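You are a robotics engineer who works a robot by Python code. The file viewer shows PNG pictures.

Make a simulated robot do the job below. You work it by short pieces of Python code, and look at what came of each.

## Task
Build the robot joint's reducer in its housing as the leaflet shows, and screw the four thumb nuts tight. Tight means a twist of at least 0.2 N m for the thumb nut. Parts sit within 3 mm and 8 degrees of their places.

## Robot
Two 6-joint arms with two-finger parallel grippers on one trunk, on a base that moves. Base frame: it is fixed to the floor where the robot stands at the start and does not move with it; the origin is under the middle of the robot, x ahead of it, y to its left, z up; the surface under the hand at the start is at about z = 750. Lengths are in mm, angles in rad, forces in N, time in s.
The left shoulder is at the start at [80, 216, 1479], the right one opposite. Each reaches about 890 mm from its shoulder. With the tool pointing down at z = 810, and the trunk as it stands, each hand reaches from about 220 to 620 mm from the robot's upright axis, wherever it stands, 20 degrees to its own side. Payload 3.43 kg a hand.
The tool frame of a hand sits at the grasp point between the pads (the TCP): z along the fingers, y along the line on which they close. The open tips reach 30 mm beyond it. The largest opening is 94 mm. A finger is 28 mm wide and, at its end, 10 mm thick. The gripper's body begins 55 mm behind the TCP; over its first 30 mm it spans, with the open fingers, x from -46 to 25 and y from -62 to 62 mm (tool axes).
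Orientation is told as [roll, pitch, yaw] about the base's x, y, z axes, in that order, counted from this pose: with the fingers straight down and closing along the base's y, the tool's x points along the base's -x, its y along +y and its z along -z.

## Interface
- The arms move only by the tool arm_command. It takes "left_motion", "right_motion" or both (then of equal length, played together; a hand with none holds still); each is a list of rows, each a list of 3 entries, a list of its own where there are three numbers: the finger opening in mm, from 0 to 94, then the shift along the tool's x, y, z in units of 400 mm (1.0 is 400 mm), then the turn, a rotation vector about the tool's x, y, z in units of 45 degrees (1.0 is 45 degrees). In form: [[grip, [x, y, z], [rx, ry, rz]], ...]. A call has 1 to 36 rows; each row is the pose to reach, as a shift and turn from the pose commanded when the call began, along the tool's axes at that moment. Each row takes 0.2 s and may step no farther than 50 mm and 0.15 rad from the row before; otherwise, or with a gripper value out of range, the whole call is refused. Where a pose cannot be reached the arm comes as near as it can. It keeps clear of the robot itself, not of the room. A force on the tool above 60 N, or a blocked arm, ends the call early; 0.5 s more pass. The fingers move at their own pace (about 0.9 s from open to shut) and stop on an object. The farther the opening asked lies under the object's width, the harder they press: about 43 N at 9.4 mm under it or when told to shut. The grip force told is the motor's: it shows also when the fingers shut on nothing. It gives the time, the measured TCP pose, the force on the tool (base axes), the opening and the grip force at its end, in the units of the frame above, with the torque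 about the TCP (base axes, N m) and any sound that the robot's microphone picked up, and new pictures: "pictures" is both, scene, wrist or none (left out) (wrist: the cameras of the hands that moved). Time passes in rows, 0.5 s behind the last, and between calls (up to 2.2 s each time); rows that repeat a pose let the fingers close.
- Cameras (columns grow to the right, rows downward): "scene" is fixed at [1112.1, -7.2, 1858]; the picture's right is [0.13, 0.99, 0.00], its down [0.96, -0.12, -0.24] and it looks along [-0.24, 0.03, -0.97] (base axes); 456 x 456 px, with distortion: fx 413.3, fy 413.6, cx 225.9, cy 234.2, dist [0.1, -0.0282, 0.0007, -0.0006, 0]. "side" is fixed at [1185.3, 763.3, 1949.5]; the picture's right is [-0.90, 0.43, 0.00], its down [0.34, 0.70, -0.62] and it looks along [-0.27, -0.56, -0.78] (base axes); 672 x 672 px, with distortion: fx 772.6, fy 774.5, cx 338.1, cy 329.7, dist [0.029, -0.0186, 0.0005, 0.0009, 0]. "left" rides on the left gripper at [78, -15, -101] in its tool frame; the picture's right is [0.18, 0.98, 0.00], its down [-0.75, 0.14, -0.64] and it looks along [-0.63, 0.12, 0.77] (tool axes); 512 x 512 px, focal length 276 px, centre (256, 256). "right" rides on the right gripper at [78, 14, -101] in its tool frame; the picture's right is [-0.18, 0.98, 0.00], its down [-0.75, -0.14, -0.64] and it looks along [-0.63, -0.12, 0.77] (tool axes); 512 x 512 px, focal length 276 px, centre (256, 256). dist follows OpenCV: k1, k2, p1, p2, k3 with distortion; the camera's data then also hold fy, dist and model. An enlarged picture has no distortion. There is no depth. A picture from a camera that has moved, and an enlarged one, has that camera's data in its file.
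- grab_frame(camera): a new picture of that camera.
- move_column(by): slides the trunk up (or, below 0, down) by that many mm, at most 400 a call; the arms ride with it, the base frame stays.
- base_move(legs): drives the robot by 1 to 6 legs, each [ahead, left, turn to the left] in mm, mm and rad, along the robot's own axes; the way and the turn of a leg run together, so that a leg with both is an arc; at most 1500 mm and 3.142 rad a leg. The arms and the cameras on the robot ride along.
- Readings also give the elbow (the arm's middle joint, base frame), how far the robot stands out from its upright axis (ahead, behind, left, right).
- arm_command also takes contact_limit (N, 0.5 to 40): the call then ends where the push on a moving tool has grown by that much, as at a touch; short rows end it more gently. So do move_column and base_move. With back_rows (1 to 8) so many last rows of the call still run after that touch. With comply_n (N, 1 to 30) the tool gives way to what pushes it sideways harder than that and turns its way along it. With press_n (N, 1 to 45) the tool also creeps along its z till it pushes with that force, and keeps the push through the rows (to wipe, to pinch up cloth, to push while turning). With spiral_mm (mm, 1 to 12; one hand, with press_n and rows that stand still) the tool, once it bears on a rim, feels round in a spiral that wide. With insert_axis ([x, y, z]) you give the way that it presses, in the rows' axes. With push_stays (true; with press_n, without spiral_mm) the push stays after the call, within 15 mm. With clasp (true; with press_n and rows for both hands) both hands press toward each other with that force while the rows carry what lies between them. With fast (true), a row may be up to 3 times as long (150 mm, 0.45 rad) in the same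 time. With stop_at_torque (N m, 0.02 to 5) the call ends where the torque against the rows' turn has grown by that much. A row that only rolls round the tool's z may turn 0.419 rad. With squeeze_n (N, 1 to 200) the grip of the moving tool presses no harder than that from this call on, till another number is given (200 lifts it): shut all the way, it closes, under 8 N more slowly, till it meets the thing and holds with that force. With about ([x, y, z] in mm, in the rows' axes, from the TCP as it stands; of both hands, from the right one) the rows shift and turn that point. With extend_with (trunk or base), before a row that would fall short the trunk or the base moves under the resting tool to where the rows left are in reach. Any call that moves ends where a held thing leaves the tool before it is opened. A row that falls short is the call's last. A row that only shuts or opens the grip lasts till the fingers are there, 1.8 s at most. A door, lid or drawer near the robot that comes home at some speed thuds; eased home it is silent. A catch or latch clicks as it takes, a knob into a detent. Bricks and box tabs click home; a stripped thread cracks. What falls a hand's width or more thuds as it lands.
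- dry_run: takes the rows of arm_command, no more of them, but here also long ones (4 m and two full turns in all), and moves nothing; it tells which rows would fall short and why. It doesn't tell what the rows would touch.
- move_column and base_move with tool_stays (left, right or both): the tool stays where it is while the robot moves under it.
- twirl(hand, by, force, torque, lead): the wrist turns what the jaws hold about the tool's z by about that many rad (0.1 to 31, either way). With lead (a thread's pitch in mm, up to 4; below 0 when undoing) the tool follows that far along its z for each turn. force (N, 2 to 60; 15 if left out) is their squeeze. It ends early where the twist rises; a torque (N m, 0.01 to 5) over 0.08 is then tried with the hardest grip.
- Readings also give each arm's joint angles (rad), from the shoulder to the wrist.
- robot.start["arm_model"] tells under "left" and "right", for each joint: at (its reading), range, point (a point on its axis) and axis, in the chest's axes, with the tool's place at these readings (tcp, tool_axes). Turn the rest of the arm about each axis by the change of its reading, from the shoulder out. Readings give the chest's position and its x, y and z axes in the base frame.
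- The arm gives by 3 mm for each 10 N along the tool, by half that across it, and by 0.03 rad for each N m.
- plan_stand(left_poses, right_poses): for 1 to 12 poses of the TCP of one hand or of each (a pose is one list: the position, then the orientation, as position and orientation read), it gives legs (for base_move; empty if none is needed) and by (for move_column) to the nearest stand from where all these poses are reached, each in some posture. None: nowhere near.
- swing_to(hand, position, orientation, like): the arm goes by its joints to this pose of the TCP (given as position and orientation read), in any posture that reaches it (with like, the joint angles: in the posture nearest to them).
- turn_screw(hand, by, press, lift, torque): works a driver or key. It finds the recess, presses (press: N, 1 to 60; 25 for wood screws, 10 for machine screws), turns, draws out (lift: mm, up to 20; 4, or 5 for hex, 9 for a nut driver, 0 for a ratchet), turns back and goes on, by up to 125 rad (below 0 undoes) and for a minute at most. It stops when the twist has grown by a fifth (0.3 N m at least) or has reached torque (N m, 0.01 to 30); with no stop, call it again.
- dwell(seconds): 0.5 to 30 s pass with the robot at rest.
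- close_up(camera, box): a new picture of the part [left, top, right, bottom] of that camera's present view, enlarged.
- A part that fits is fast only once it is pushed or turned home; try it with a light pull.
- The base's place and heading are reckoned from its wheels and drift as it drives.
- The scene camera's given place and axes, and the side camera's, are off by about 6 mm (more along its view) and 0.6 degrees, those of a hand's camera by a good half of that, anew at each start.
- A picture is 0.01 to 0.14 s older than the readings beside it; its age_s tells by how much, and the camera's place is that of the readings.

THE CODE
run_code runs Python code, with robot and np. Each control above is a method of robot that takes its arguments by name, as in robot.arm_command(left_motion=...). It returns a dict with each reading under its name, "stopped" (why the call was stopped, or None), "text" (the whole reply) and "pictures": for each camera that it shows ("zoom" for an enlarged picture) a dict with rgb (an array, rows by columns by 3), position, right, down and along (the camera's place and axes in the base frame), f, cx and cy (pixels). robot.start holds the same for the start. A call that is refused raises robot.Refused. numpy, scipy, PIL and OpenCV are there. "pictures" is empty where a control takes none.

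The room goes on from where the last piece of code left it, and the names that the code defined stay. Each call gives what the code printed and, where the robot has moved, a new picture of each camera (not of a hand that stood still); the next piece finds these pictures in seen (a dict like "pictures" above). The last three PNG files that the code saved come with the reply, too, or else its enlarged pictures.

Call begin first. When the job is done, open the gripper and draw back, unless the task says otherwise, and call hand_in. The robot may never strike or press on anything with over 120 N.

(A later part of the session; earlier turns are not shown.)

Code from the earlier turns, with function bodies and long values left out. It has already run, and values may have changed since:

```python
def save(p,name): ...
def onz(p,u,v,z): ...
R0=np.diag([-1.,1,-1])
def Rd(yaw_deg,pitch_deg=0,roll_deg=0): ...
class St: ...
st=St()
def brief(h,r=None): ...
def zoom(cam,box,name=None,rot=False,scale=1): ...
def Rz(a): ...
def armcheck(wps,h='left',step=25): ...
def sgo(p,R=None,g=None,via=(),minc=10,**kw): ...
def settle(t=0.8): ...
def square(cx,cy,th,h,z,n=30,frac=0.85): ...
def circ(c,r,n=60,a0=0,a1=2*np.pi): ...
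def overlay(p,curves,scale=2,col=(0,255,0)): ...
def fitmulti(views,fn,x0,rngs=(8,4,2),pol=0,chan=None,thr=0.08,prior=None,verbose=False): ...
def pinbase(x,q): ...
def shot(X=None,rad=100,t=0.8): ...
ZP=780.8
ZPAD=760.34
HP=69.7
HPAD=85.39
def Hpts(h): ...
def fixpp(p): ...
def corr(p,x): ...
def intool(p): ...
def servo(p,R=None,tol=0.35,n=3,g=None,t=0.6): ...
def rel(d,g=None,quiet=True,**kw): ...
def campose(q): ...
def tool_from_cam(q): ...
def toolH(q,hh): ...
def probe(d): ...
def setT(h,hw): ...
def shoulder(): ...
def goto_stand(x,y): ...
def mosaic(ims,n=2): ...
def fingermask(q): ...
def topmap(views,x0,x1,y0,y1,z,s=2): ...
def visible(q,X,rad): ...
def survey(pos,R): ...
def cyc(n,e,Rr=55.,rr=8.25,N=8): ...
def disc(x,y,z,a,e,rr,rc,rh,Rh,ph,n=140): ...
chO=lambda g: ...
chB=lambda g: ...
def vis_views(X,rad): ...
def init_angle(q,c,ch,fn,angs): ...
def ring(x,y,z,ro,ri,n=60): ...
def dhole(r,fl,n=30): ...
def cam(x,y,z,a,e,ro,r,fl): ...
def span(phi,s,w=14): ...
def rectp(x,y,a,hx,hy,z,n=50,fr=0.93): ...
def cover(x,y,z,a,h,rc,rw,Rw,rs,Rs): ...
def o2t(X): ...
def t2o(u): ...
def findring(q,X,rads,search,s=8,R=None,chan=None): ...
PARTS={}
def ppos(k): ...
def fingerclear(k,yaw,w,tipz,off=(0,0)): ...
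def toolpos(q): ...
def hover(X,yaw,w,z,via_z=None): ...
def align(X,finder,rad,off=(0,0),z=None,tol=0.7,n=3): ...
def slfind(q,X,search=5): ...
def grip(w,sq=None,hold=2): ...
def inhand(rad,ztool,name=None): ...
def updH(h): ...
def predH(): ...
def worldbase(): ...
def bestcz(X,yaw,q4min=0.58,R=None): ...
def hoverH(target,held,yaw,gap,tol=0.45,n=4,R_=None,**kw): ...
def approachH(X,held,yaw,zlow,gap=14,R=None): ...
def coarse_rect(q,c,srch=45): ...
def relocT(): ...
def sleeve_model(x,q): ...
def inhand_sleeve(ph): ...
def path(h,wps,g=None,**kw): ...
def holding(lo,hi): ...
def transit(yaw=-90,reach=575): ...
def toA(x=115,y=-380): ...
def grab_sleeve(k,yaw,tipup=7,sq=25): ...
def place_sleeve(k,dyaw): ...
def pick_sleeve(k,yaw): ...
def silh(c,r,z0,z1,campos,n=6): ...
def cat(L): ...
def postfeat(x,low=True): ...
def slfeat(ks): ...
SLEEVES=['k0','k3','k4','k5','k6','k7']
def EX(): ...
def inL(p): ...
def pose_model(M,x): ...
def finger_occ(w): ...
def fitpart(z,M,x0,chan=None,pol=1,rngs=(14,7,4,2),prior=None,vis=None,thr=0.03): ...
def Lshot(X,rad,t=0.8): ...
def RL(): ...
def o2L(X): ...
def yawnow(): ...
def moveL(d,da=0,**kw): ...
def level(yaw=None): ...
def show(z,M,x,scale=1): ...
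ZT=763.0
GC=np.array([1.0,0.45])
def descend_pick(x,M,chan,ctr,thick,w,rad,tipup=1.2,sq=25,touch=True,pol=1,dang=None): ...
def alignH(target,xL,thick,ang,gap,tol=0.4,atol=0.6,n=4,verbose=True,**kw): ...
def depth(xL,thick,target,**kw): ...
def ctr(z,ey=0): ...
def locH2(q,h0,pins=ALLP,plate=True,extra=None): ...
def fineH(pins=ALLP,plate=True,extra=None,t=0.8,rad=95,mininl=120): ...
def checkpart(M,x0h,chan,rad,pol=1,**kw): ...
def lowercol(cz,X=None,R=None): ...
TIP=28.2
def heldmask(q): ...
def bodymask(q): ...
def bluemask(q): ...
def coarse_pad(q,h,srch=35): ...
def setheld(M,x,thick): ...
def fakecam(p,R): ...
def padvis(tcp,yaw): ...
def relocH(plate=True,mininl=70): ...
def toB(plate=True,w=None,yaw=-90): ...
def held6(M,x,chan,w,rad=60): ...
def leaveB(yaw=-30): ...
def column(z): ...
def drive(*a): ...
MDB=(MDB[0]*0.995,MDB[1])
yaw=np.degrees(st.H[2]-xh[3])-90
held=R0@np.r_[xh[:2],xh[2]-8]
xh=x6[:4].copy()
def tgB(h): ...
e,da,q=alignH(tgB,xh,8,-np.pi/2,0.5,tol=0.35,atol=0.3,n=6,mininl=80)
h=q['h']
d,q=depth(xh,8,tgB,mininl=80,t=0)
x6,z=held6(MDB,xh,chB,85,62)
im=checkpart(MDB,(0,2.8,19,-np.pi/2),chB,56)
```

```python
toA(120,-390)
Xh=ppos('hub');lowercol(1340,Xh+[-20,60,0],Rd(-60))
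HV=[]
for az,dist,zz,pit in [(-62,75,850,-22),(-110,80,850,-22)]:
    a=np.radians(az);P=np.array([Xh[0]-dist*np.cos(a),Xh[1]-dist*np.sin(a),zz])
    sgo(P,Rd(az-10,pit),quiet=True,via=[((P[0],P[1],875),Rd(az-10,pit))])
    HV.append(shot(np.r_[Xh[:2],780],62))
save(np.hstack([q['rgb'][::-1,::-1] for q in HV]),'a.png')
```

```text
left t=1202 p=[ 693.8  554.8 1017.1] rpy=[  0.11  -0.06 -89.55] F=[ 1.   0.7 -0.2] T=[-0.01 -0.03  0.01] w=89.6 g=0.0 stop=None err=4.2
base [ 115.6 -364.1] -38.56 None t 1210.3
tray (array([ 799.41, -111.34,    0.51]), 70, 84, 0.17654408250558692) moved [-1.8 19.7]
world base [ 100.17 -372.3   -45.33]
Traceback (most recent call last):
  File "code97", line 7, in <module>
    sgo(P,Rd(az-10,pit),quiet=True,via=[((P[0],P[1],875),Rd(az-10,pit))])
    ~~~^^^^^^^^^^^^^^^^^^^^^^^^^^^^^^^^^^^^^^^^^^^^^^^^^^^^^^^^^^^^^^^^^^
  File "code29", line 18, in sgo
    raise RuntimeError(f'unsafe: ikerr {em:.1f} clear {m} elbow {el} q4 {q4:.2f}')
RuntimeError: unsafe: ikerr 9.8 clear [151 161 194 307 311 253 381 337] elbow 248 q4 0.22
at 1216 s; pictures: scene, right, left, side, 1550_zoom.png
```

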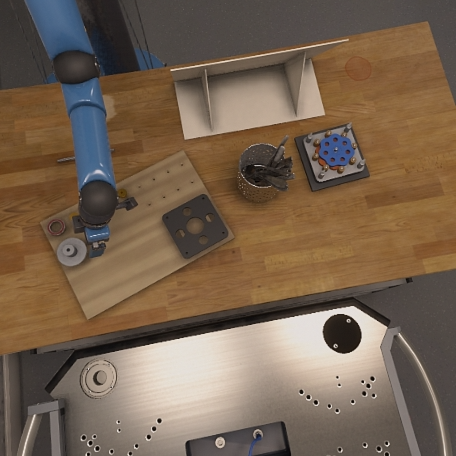

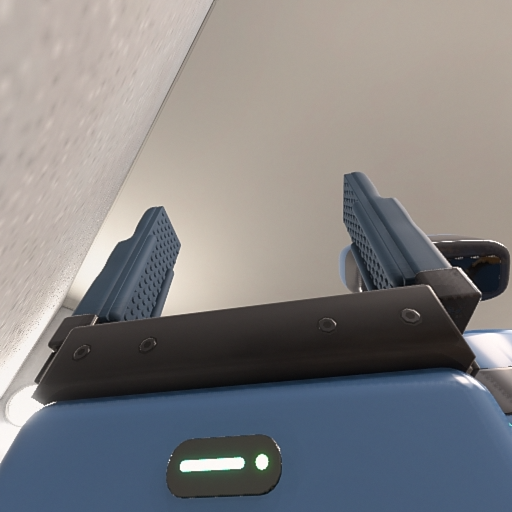

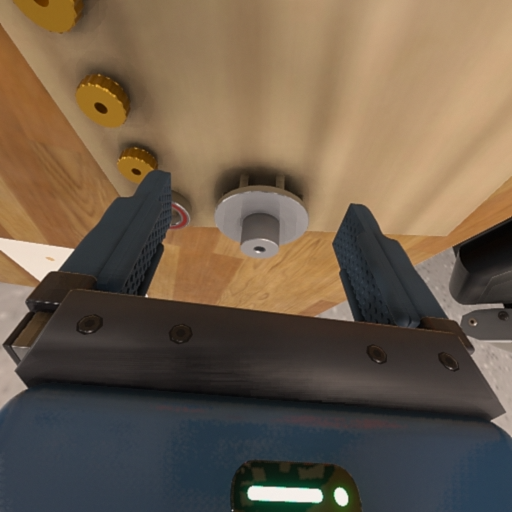

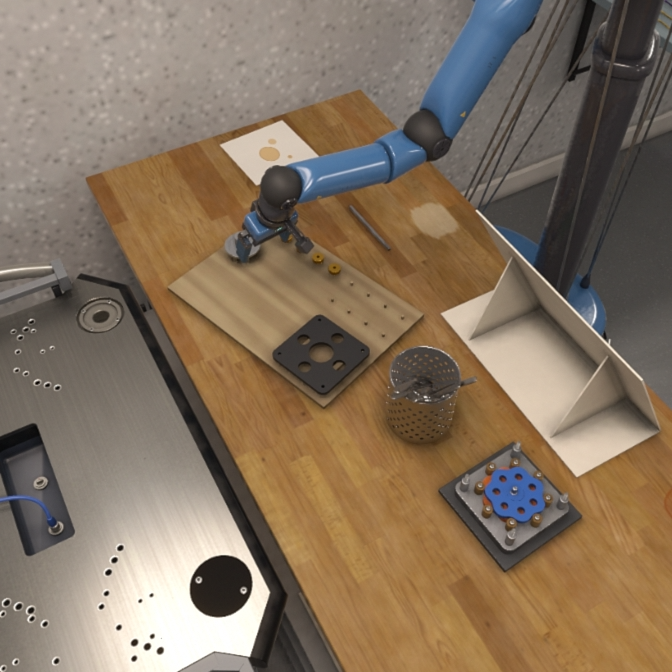

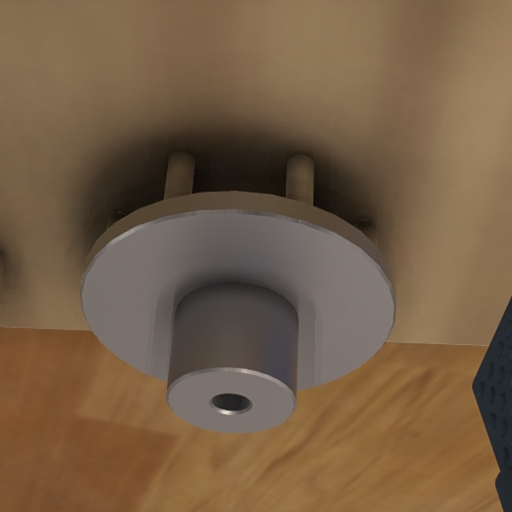

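```python
q=HV[0]
Cb=onz(q,231,401,814);print(Cb,Xh)
def hubtop(x,q=None,rf=37.45): return cat([circ((x[0],x[1],x[2]-x[3]),rf,70),ring(x[0],x[1],x[2],14.6,4.45,40)])
f=fitmulti([q],hubtop,[*Cb,25.5],rngs=(6,4,2,2),thr=0.02);print(f);xt=f[0]
def hubpins(x,q,ks): return cat([silh(np.array([xt[0]+x[1]*np.cos(x[0]+k*2*np.pi/7),xt[1]+x[1]*np.sin(x[0]+k*2*np.pi/7)]),x[2],xt[2]-49,xt[2]-39,q['position'],8) for k in ks])
a0=st.TR[2]-np.pi/2
for pol in (1,-1):
    g=fitmulti([q],lambda x,q:hubpins(x,q,(3,4)),[a0,31.2,3.0],rngs=(5,3,2),thr=0.02,pol=pol);print(pol,g,'rel tray',np.degrees(g[0][0]-st.TR[2]))
g=fitmulti([q],lambda x,q:hubpins(x,q,(3,4)),[a0,31.2,3.0],rngs=(5,3,2),thr=0.02);print(g,'rel tray',np.degrees(g[0][0]-st.TR[2]))
q2=dict(q);q2['rgb']=np.clip(q['rgb']*1.6,0,255).astype(np.uint8)
save(overlay(q2,[hubtop(xt)[0],hubpins(g[0],q,(2,3,4,5))[0]],2),'a.png')
```

```text
[ 859.95 -272.13  814.  ] [ 862.77 -275.61  814.  ]
(array([ 861.16, -274.79,  812.32,   28.31]), 59, 85, 0.27823617639750414)
1 (array([-1.06, 30.63,  3.  ]), 24, 25, 0.20902656297914973) rel tray -89.89307886159085
-1 (array([-1.04, 31.07,  2.99]), 12, 14, 0.1885450685171608) rel tray -89.01282444472878
(array([-1.06, 30.61,  3.  ]), 26, 28, 0.22186710659756345) rel tray -89.87162845426418
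at 1216 s; pictures: a.png
```

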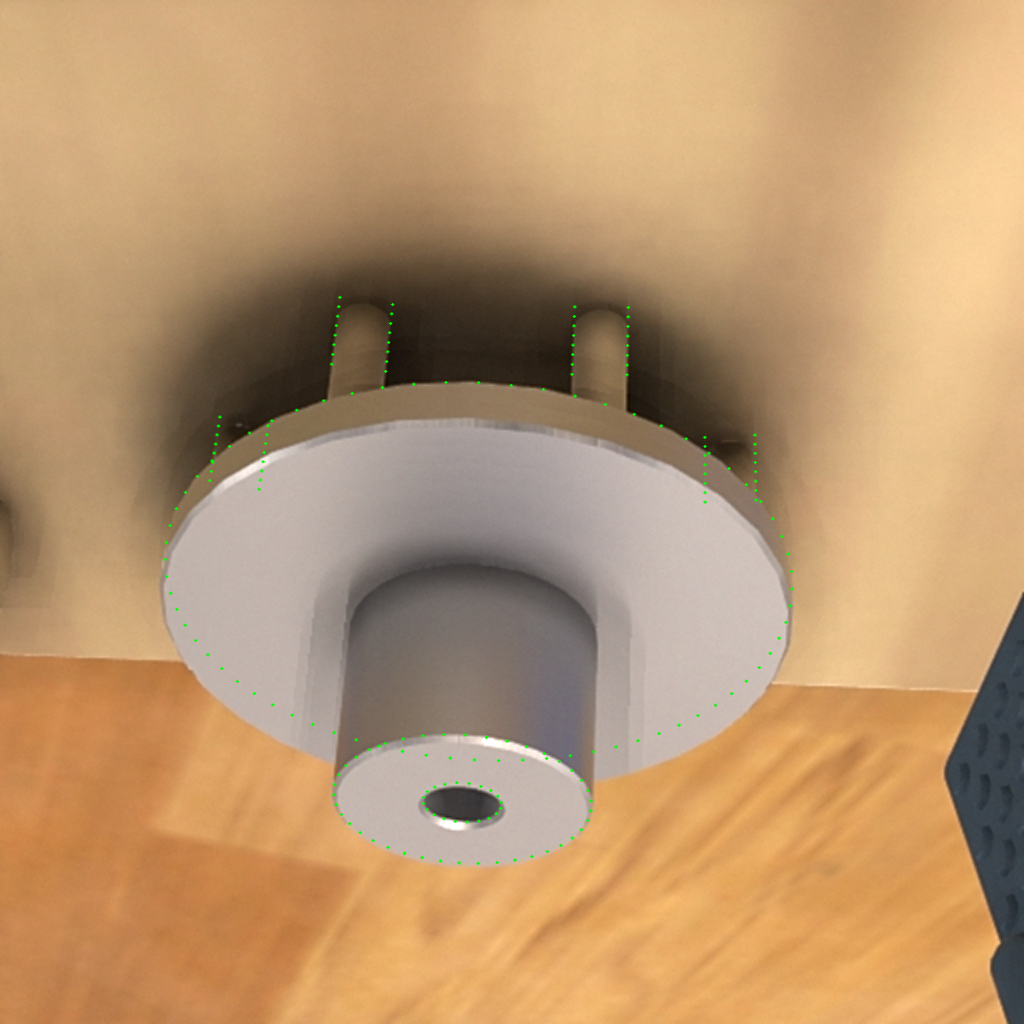

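```python
yaw=np.degrees(g[0][0]);X=np.r_[xt[:2],812]
print(fingerclear('hub',yaw,44,ZT+28))
p=st.cmd['left'][0];sgo((p[0],p[1],880),Rd(yaw),quiet=True)
hover(X,yaw,46,814+TIP+14,880);settle()
XL=o2L(X);z=Lshot(XL-[0,0,15],48,t=0)
C,sc=findring(z,XL,[(14.6,0),(4.45,1)],6);print(C,sc)
f=fitmulti([z],lambda x,q:cat([circ((x[0],x[1],x[2]-x[3]),37.4,70),ring(x[0],x[1],x[2],x[4],x[5],40)]),[*C,24.4,14.6,4.45],rngs=(5,3,2),thr=0.02,prior=[9,9,9,9,9,9]);print(f)
xx=f[0];save(overlay(z,[circ((xx[0],xx[1],xx[2]-xx[3]),37.4,70)[0],ring(*xx[:3],*xx[4:],40)[0]],2),'a.png')
```

```text
(99, None)
[  3.05   1.5  -45.5 ] 0.5988781452178955
(array([  3.43,   1.61, -46.15,  23.35,  14.88,   4.44]), 106, 123, 0.30631063789689383)
at 1221 s; pictures: scene, left, side, a.png
```

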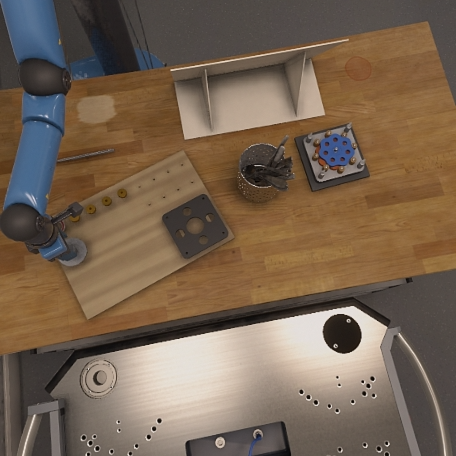

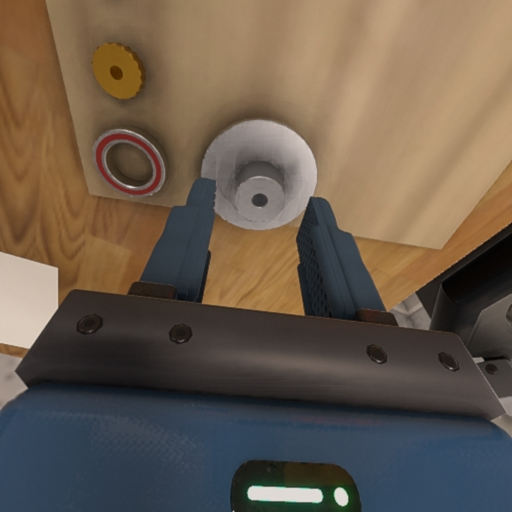

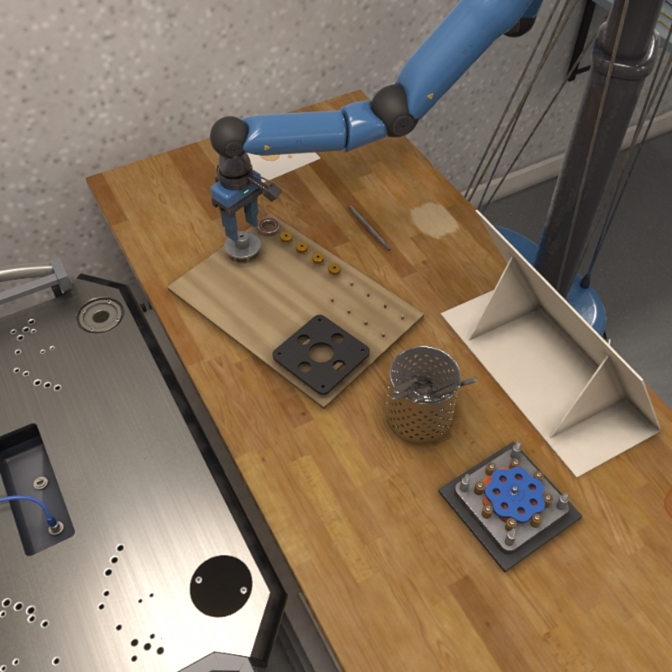

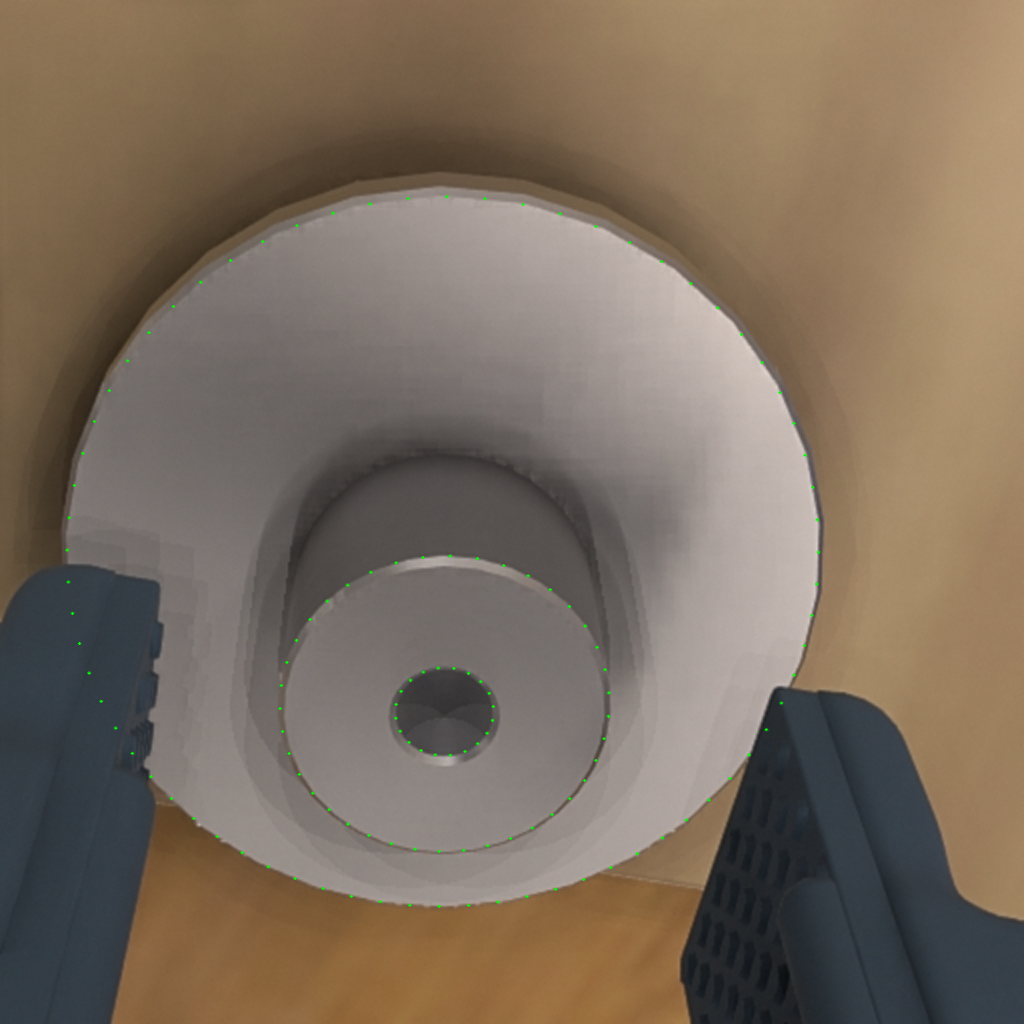

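```python
mdl=lambda x,q:cat([circ((x[0],x[1],x[2]-x[3]),x[4],84),ring(x[0],x[1],x[2],14.95,4.45,56)])
f=fitmulti([z],mdl,[xx[0],xx[1],xx[2],24,37.9],rngs=(3,2,2),thr=0.02,pol=1,prior=[9,9,9,9,9]);print(f)
im0=overlay(z,[mdl(f[0],z)[0]],1)
MH=mdl([0,0,0,f[0][3],f[0][4]],None);DZF=f[0][3]
x=np.r_[f[0][:3],0.]
yaw_pick=yawnow();print('yaw vs pins',np.degrees(yaw_pick-g[0][0]))
def fitH(z,x,w,rngs=(10,5,3,2)):
    C,sc=findring(z,x[:3],[(14.9,0),(4.45,1)],4)
    return fitpart(z,MH,[*C,0],None,1,rngs=(4,3,2),vis=finger_occ(w),prior=[9,9,3,.0005],thr=0.02)
zt=-(TIP+4-DZF)
d=x[:3]-np.r_[GC,zt];moveL([d[0],d[1],0],hold=1);r=moveL([0,0,d[2]],step=3,contact_limit=4);assert not r['stopped']
x=np.r_[GC,zt,0]
for i in range(3):
    z=Lshot(x[:3]-[0,0,15],48);x,inf=fitH(z,x,46);print(x,inf)
    d=x[:3]-np.r_[GC,zt]
    if np.linalg.norm(d[:2])<0.7 or i==2: break
    moveL(d*[.8,.8,1],hold=1);x[:3]-=d
zpre=z;yaw_pick=yawnow()
grip(0,42,hold=7);print(brief('left'));r=moveL([0,0,12],step=2.5,contact_limit=15);assert not r['stopped']
z=Lshot(x[:3]-[0,0,15],48);x,inf=fitH(z,np.r_[x[0],0.45,x[2:]],28.5);print('held',x,inf,'yaw vs pins',np.degrees(yaw_pick-g[0][0]))
x6,inf=fitpart(z,MH,np.r_[x,0,0],None,1,rngs=(3,2),vis=finger_occ(28.5),prior=[9,9,3,.0005,.1,.1],thr=0.02);print(x6[:3],np.degrees(x6[4:]),inf)
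save(np.hstack([im0,show(z,MH,x)]),'a.png')
```

```text
(array([  4.11,   1.64, -47.42,  24.38,  38.22]), 111, 151, 0.3181878424476248)
yaw vs pins -0.01631504426958875
[ 1.95 -0.83 -7.02 -0.  ] {'inl': 88, 'n': 117, 'rms': 0.35}
[ 1.28  0.42 -6.12 -0.  ] {'inl': 85, 'n': 111, 'rms': 0.34}
left t=1230 p=[ 862.8 -278.2  816.8] rpy=[  0.    -0.06 -60.62] F=[ 0.2 -0.1  0.1] T=[-0.01  0.02 -0.01] w=28.4 g=43.2 stop=None
held [ 1.12  0.58 -6.12 -0.  ] {'inl': 63, 'n': 84, 'rms': 0.35} yaw vs pins -0.01631504426958875
[ 1.16  0.7  -6.25] [-0.66 -0.23] {'inl': 61, 'n': 86, 'rms': 0.3}
at 1232 s; pictures: scene, left, side, a.png
```

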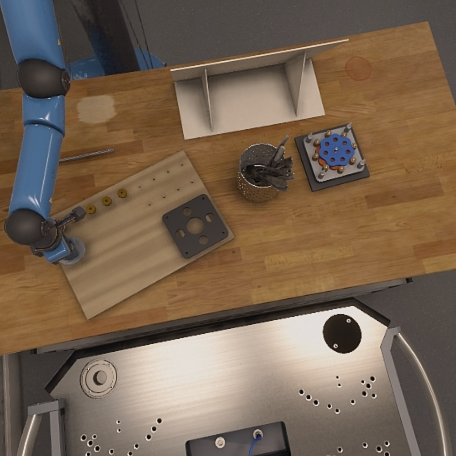

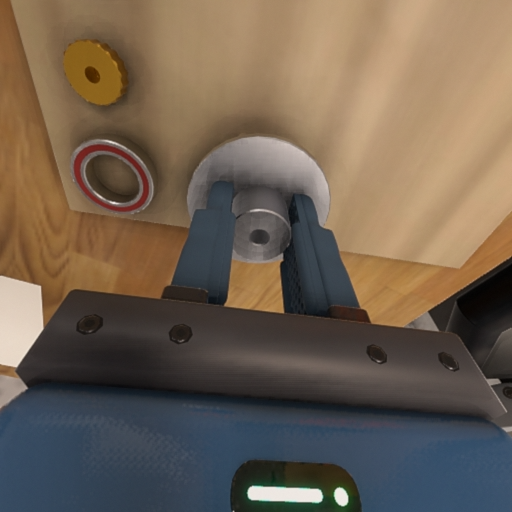

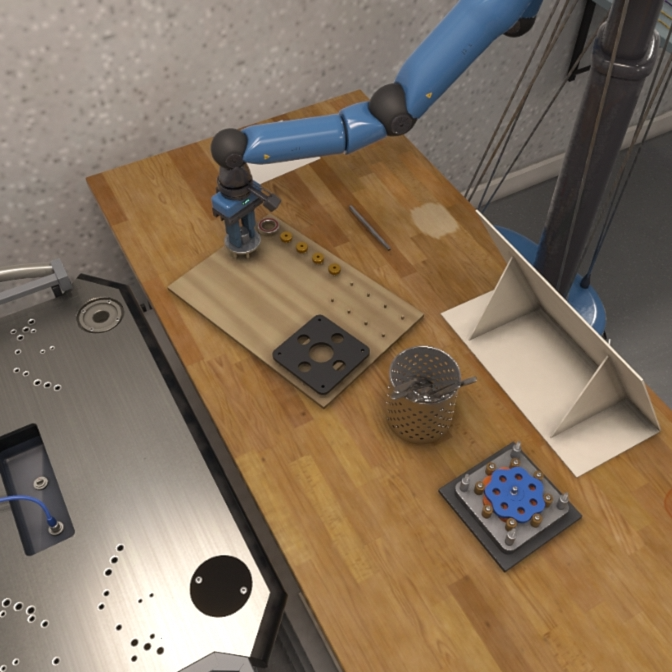

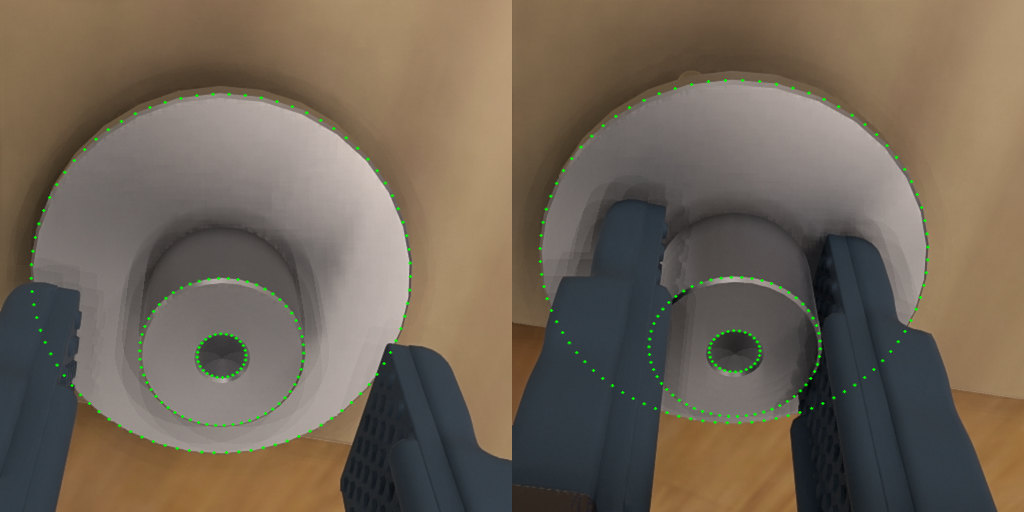

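```python
xh=np.array([0.95,0.47,-5.7,0.0]);setheld(MH,xh,8);PARTS['hub']['gone']=True;TH=47.1
rel([0,0,50],step=8);toB(w=(27,30.5),yaw=-75)
yaw=np.degrees(st.H[2])-90;held=R0@np.r_[xh[:2],xh[2]-TH]
approachH(ctr(20)(st.H),held,yaw,828,gap=35);holding(27,30.5)
z=Lshot(xh[:3]-[0,0,15],48);x2,inf=fitH(z,xh,28.5);print('held',x2,inf)
e,da,q=alignH(ctr(20,0.2),xh,TH,-np.pi/2,15,tol=1.0,n=2,mininl=100)
e,da,q=alignH(ctr(20,0.2),xh,TH,-np.pi/2,3,tol=0.45,atol=0.3,n=5,mininl=100)
zs=zoom('side',[470,440,570,540],'a.png');save(q,'b.png')
```

```text
base [-58.1 310.4] -38.22 None t 1242.7
H [591.05 421.78   0.26   0.83] 15.17 {'inl': 206, 'n': 217, 'rms': 0.26, 'pins': 0} moved [-1.6 -8.3]
base [-73.2 443.1] -38.33 None t 1244.7
H [590.63 422.43   0.27   2.26] 15.29 {'inl': 218, 'n': 234, 'rms': 0.18, 'pins': 0} moved [-0.4  0.6]
world base [ 11.64 465.29 -45.66]
left t=1249 p=[592.9 420.3 885.9] rpy=[ -0.17   0.06 -74.77] F=[-0.6  0.8 -2. ] T=[ 0.    0.   -0.03] w=28.4 g=43.1 stop=None err=5.0
held [ 1.4   0.28 -6.38 -0.  ] {'inl': 51, 'n': 89, 'rms': 0.41}
  e [ -1.38   0.23 -18.39] da -0.17 tilt [-0.22  0.07] {'inl': 279, 'n': 363, 'rms': 0.38, 'pins': 7}
left t=1252 p=[589.8 419.5 869.6] rpy=[ -0.17   0.06 -74.77] F=[-1.3  0.6 -0.9] T=[ 0.01  0.01 -0.02] w=28.4 g=42.4 stop=None err=4.1
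  e [-0.37 -0.98  0.45] da -0.16 tilt [-0.26  0.02] {'inl': 286, 'n': 358, 'rms': 0.37, 'pins': 6}
  e [ -0.3   -1.02 -11.47] da -0.13 tilt [-0.27  0.03] {'inl': 287, 'n': 358, 'rms': 0.37, 'pins': 6}
  e [-0.7   0.05  0.14] da -0.12 tilt [-0.22  0.01] {'inl': 290, 'n': 356, 'rms': 0.38, 'pins': 6}
  e [ 0.19  0.14 -0.14] da -0.17 tilt [-0.19  0.05] {'inl': 275, 'n': 336, 'rms': 0.42, 'pins': 5}
at 1257 s; pictures: scene, right, left, side, a.png, b.png
```

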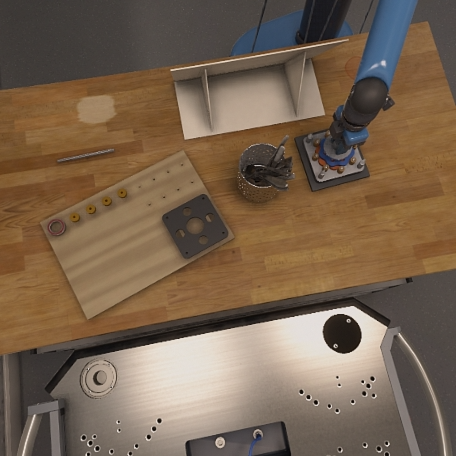

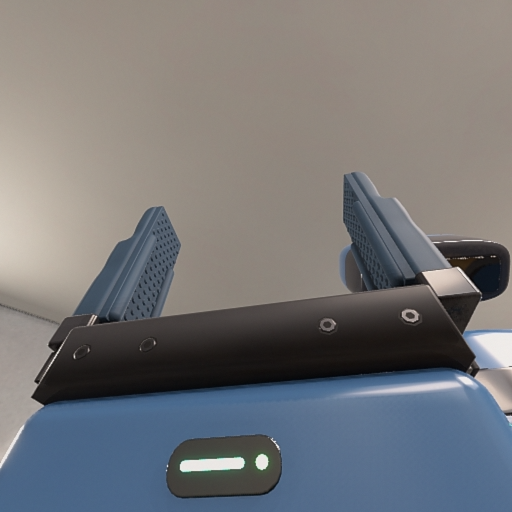

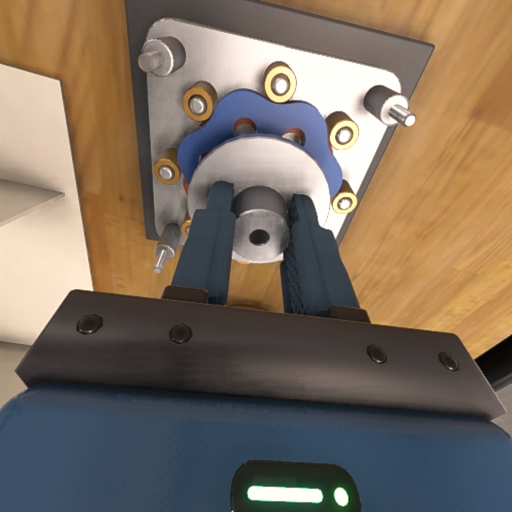

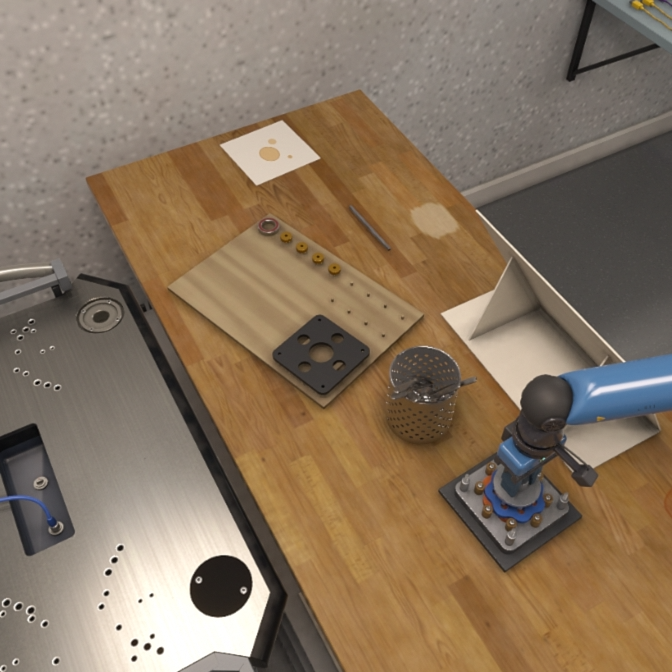

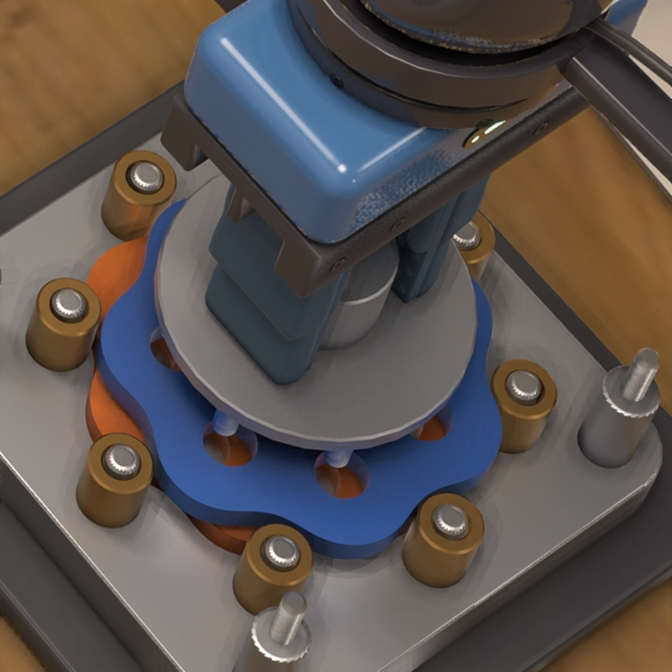

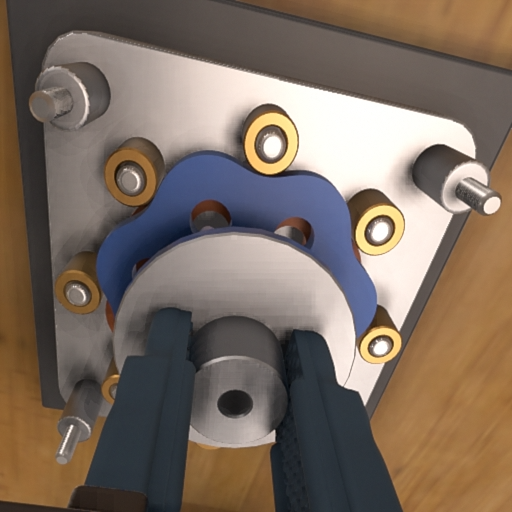

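```python
import inspect
print(e, xh, TH)
print(brief('left'))
```

```text
[ 0.19  0.14 -0.14] [ 0.95  0.47 -5.7   0.  ] 47.1
left t=1257 p=[589.8 419.3 857.8] rpy=[ -0.17   0.06 -74.77] F=[-0.2  0.  -1.5] T=[ 0.04 -0.01  0.02] w=28.4 g=43.0 stop=None
at 1257 s; pictures: none, as the robot has not moved
```

```python
r=rel([e[0]*.5,e[1]*.5,e[2]-24],step=0.8,contact_limit=7)
print(brief('left'))
print(depth(xh,TH,ctr(0),mininl=100))
```

```text
left t=1264 p=[590.5 418.9 836.2] rpy=[  0.     0.06 -74.89] F=[ 0.7  0.3 -1.1] T=[-0.02 -0.04 -0.01] w=28.4 g=43.0 stop=stopped in row 31 (left hand): the force on the tool changed by as much as was asked; the commanded pose now lies on the row's line, as far along as the tool got err=0.0
left t=1264 p=[590.5 418.9 836.2] rpy=[  0.     0.06 -74.89] F=[ 0.7  0.3 -1.1] T=[-0.02 -0.04 -0.01] w=28.4 g=43.0 stop=stopped in row 31 (left hand): the force on the tool changed by as much as was asked; the commanded pose now lies on the row's line, as far along as the tool got
  underside above plate 2.3 xy off [-0.2  -0.26] F [1.2, -0.3, -0.9]
(np.float64(2.270352924082101), {'position': array([555.9 , 488.96, 936.6 ]), 'right': array([0.9 , 0.43, 0.  ]), 'down': array([ 0.33, -0.69,  0.64]), 'along': array([ 0.28, -0.58, -0.76]), 'f': 437.9, 'cx': 226.2, 'cy': 405.3, 'age_s': 0.111, 'rgb': array([[[ 57,  53,  53],
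        [ 57,  52,  51],
        [ 56,  51,  50],
        ...,
        [139, 100,  63],
        [136,  96,  61],
        [133,  92,  57]],

       [[ 54,  51,  50],
        [ 55,  51,  50],
        [ 55,  51,  50],
        ...,
        [138,  99,  62],
        [136,  95,  60],
        [133,  92,  57]],

       [[ 56,  53,  52],
        [ 55,  51,  50],
        [ 55,  50,  49],
        ...,
        [139,  99,  62],
        [137,  96,  61],
        [134,  93,  59]],

       ...,

       [[ 50,  44,  42],
        [ 50,  44,  42],
        [ 51,  45,  42],
        ...,
        [145, 105,  62],
        [145, 105,  62],
        [147, 107,  64]],

       [[ 52,  46,  45],
        [ 52,  46,  44],
        [ 52,  46,  43],
        ...,
        [144, 104,  62],
        [145, 106,  63],
        [145, 106,  63]],

       [[ 55,  49,  48],
        [ 55,  48,  47],
        [ 54,  48,  46],
        ...,
        [144, 104,  63],
        [145, 106,  64],
        [145, 108,  65]]], shape=(512, 512, 3), dtype=uint8), 'tool': (array([590.4, 418.8, 836.4]), array([[-0.26,  0.97,  0.  ],
       [ 0.97,  0.26,  0.  ],
       [ 0.  ,  0.  , -1.  ]])), 'pp': True, 'h': array([591.01, 420.21,   0.26,   0.94]), 'inf': {'inl': 258, 'n': 330, 'rms': 0.35, 'pins': 4}})
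at 1265 s; pictures: scene, left, side, 1613_zoom.png
```

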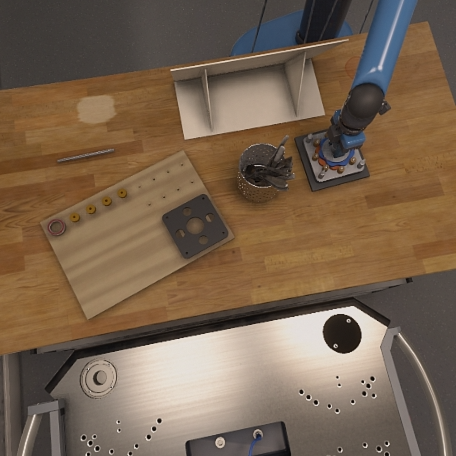

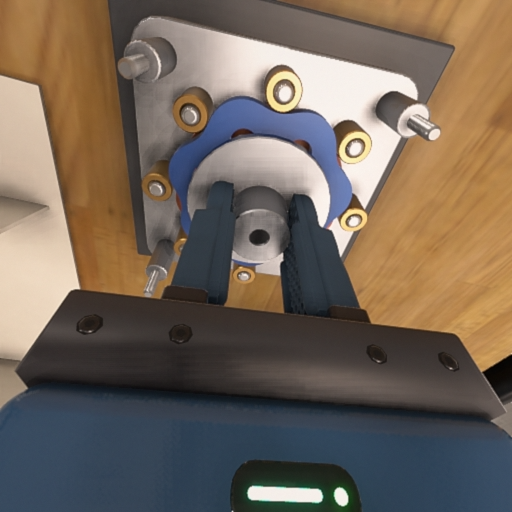

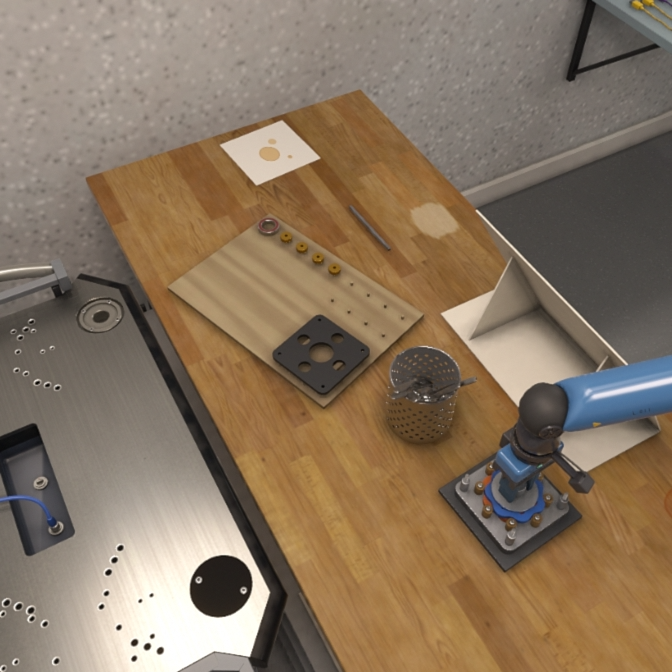

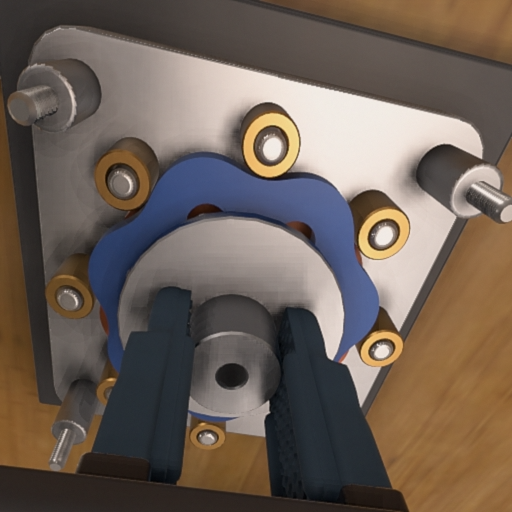

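```python
r=rel([0,0,-4],step=0.6,contact_limit=14,hold=2)
print(brief('left'))
d,q=depth(xh,TH,ctr(0),mininl=100)
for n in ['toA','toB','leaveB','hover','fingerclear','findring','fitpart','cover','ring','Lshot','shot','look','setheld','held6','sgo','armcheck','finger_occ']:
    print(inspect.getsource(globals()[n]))
print(PARTS)
```

```text
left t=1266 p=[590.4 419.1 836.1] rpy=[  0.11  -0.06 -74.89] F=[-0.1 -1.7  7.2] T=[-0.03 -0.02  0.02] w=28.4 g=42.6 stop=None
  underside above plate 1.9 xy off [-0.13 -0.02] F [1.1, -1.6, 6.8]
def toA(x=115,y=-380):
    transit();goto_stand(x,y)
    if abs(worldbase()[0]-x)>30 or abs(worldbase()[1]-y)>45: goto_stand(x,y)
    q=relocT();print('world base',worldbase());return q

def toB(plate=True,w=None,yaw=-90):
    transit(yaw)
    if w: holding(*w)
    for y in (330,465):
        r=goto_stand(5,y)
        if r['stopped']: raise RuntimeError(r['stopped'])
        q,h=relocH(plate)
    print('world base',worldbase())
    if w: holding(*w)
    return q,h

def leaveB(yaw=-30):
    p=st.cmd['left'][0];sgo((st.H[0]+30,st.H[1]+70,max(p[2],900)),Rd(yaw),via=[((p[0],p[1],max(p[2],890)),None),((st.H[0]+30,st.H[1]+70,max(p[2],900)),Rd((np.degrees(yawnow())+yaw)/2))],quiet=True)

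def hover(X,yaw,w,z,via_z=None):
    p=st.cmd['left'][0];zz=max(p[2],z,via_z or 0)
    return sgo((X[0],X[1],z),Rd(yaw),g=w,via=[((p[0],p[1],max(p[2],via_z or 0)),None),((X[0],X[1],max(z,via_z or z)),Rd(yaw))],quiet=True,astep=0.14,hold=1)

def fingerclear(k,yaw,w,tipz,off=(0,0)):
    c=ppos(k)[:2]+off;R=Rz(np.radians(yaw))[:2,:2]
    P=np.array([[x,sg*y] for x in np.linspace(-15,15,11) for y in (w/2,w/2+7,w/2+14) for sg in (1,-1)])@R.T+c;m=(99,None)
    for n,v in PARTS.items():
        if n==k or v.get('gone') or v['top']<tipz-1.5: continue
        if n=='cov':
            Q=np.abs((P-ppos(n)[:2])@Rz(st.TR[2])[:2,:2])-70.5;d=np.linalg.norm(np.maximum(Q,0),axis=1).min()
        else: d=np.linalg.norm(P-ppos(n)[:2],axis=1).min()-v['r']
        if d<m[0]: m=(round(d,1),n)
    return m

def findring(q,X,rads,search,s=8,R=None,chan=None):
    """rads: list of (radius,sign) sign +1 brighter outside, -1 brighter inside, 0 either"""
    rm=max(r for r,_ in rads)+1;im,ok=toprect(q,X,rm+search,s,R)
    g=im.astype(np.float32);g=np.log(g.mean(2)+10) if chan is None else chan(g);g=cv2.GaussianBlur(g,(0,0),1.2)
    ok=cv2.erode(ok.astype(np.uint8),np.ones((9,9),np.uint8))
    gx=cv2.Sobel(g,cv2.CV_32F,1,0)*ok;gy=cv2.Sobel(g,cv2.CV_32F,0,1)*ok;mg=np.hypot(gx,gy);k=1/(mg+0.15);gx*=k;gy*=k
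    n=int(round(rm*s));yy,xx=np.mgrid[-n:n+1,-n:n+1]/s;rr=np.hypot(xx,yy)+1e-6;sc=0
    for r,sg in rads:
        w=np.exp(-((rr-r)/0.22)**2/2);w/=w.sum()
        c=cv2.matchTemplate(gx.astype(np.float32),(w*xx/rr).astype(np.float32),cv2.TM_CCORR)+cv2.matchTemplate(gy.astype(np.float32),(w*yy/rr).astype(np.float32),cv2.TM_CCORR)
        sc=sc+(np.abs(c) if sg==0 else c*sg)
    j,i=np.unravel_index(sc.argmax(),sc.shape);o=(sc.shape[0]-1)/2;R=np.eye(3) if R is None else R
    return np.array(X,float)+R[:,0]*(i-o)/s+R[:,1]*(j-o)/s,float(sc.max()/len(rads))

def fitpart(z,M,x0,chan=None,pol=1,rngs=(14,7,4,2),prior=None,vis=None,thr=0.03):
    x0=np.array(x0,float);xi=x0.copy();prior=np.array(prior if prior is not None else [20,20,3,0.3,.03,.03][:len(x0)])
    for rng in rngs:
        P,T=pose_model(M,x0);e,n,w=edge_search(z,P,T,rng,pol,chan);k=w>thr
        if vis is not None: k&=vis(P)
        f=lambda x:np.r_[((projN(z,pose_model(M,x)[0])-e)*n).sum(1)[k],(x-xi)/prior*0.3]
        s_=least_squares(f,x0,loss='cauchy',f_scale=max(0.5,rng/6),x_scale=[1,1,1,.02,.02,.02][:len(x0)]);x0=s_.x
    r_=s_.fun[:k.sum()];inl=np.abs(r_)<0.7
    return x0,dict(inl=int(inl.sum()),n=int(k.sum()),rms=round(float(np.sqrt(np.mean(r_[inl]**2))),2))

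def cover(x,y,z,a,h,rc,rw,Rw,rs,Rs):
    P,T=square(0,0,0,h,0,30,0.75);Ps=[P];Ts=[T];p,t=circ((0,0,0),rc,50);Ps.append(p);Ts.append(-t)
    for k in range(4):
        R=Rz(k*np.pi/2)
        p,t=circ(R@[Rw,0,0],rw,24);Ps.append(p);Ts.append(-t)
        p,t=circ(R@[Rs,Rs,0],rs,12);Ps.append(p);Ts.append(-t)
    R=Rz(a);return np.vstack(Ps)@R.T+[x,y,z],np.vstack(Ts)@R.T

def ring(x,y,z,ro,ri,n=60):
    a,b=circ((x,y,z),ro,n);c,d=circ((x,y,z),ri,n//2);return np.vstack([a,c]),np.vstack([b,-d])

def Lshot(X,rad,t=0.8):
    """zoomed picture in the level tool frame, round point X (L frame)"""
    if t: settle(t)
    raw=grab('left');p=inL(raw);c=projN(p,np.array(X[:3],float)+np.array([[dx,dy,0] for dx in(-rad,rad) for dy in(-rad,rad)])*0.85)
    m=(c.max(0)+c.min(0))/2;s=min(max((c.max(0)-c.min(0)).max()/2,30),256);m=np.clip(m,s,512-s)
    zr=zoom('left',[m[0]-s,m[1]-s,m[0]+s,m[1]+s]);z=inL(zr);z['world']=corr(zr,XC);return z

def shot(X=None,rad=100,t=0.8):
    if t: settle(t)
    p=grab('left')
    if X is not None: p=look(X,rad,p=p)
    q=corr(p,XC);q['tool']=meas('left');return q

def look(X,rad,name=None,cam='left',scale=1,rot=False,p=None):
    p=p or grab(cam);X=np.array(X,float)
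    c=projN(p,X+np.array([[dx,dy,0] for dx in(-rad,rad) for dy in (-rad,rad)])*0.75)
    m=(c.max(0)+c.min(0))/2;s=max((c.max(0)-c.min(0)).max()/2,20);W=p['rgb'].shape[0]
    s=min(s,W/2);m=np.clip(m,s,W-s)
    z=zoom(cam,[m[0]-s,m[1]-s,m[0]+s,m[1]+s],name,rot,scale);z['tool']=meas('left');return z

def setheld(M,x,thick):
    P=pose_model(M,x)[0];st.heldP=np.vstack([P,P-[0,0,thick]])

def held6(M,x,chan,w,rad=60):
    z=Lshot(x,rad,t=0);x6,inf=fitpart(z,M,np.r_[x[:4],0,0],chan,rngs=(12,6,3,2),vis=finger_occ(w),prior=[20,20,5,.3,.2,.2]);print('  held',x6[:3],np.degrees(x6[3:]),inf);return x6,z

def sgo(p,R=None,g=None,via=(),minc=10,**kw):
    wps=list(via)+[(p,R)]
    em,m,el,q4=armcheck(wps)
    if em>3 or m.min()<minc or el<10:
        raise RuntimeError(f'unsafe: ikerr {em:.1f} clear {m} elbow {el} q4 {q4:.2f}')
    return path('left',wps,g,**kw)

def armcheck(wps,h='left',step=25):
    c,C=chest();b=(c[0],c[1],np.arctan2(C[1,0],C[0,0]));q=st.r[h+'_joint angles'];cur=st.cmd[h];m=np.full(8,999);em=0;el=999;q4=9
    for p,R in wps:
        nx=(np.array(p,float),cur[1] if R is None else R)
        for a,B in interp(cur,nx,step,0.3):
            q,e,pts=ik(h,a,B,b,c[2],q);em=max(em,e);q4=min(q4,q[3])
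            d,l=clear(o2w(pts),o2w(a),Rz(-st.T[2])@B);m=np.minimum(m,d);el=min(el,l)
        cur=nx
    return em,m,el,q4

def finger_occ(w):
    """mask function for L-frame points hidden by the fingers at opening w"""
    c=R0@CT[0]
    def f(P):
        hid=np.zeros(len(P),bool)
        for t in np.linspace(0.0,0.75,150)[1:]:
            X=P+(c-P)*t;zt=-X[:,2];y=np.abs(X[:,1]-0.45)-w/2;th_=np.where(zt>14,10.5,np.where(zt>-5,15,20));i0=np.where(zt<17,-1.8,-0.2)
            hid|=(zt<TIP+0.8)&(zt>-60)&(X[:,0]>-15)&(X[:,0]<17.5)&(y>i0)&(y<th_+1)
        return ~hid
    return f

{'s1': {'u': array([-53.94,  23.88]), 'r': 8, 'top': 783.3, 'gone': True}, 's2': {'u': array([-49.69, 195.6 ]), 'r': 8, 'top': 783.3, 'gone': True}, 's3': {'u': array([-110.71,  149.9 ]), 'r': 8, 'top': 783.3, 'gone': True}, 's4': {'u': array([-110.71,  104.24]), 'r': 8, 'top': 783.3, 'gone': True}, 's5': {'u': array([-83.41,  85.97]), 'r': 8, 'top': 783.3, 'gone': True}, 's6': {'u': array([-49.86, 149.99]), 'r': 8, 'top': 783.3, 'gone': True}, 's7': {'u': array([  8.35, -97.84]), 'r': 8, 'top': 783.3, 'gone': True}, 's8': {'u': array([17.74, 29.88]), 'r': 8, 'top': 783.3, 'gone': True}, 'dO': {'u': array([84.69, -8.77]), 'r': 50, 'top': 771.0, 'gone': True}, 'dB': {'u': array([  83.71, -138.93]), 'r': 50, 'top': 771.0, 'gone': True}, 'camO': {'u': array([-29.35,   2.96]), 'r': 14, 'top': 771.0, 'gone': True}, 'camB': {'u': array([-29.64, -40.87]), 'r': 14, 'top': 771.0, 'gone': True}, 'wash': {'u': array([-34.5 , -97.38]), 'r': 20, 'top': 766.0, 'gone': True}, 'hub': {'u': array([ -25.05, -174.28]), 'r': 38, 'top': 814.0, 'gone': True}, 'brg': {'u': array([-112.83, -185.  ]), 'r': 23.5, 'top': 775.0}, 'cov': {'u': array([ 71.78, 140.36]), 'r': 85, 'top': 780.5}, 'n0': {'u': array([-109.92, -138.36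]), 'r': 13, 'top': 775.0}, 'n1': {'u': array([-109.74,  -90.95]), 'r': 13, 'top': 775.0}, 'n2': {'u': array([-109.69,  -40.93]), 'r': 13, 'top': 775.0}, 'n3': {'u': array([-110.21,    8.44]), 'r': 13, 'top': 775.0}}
at 1267 s; pictures: scene, side, 1618_zoom.png
```

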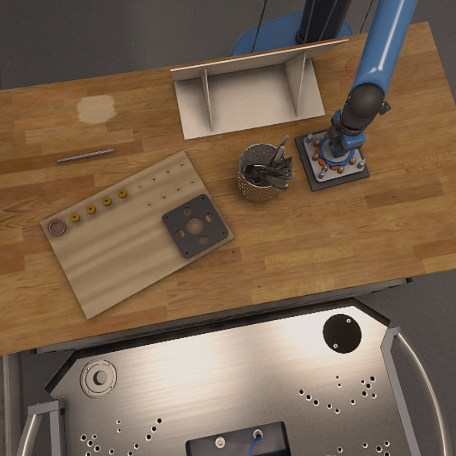

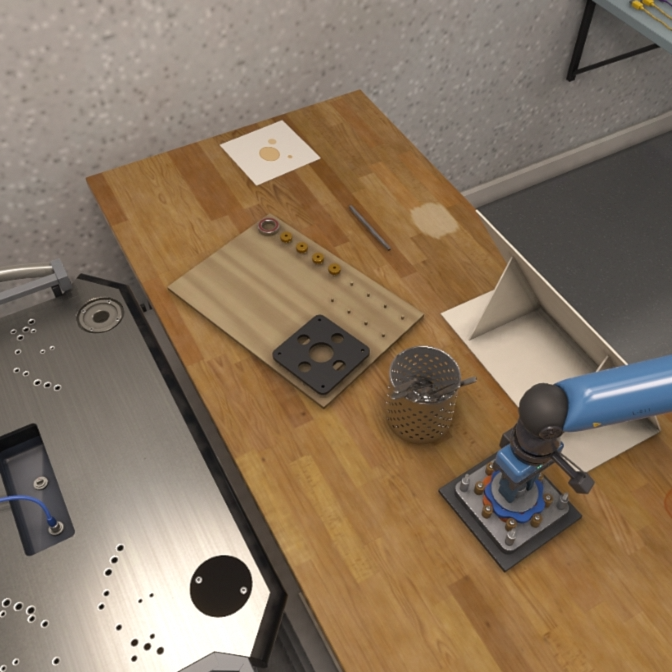

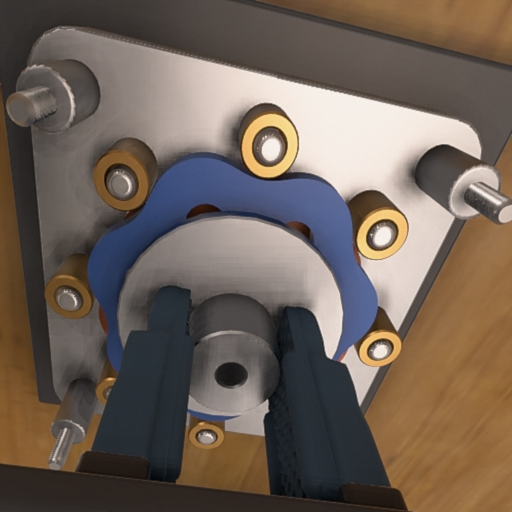

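```python
rel([0,0,2.2],hold=1)
grip(42,hold=5); st.heldP=None; PARTS['hub']['gone']=True
print(brief('left'))
rel([0,0,35],step=5,hold=1)
grip(70,hold=4)
q,h,tt,R=fineH(mininl=100)
print(h,q['inf'])
# boss top and flange top
for zt,rads in ((49,[(15,0),(4,0)]),(26,[(37,0)])):
    pass
print(MH[0].shape if isinstance(MH,tuple) else MH)
P=MH[0]; print(np.unique(np.c_[np.round(np.hypot(P[:,0],P[:,1]),1),P[:,2].round(1)],axis=0))
save(overlay(q,[circ((h[0],h[1],ZP+h[3]+49),15)[0],circ((h[0],h[1],ZP+h[3]+26),37)[0]],2),'a.png')
```

```text
left t=1270 p=[588.6 421.  836.2] rpy=[  0.11   0.06 -74.89] F=[-0.1  0.1  3. ] T=[-0.01  0.05  0.01] w=41.4 g=0.4 stop=None
[590.17 419.16   0.26   1.09] {'inl': 326, 'n': 425, 'rms': 0.38, 'pins': 8}
(168, 3)
[[  4.4   0. ]
 [ 14.9   0. ]
 [ 15.    0. ]
 [ 38.2 -24.4]]
at 1275 s; pictures: scene, left, side, a.png
```

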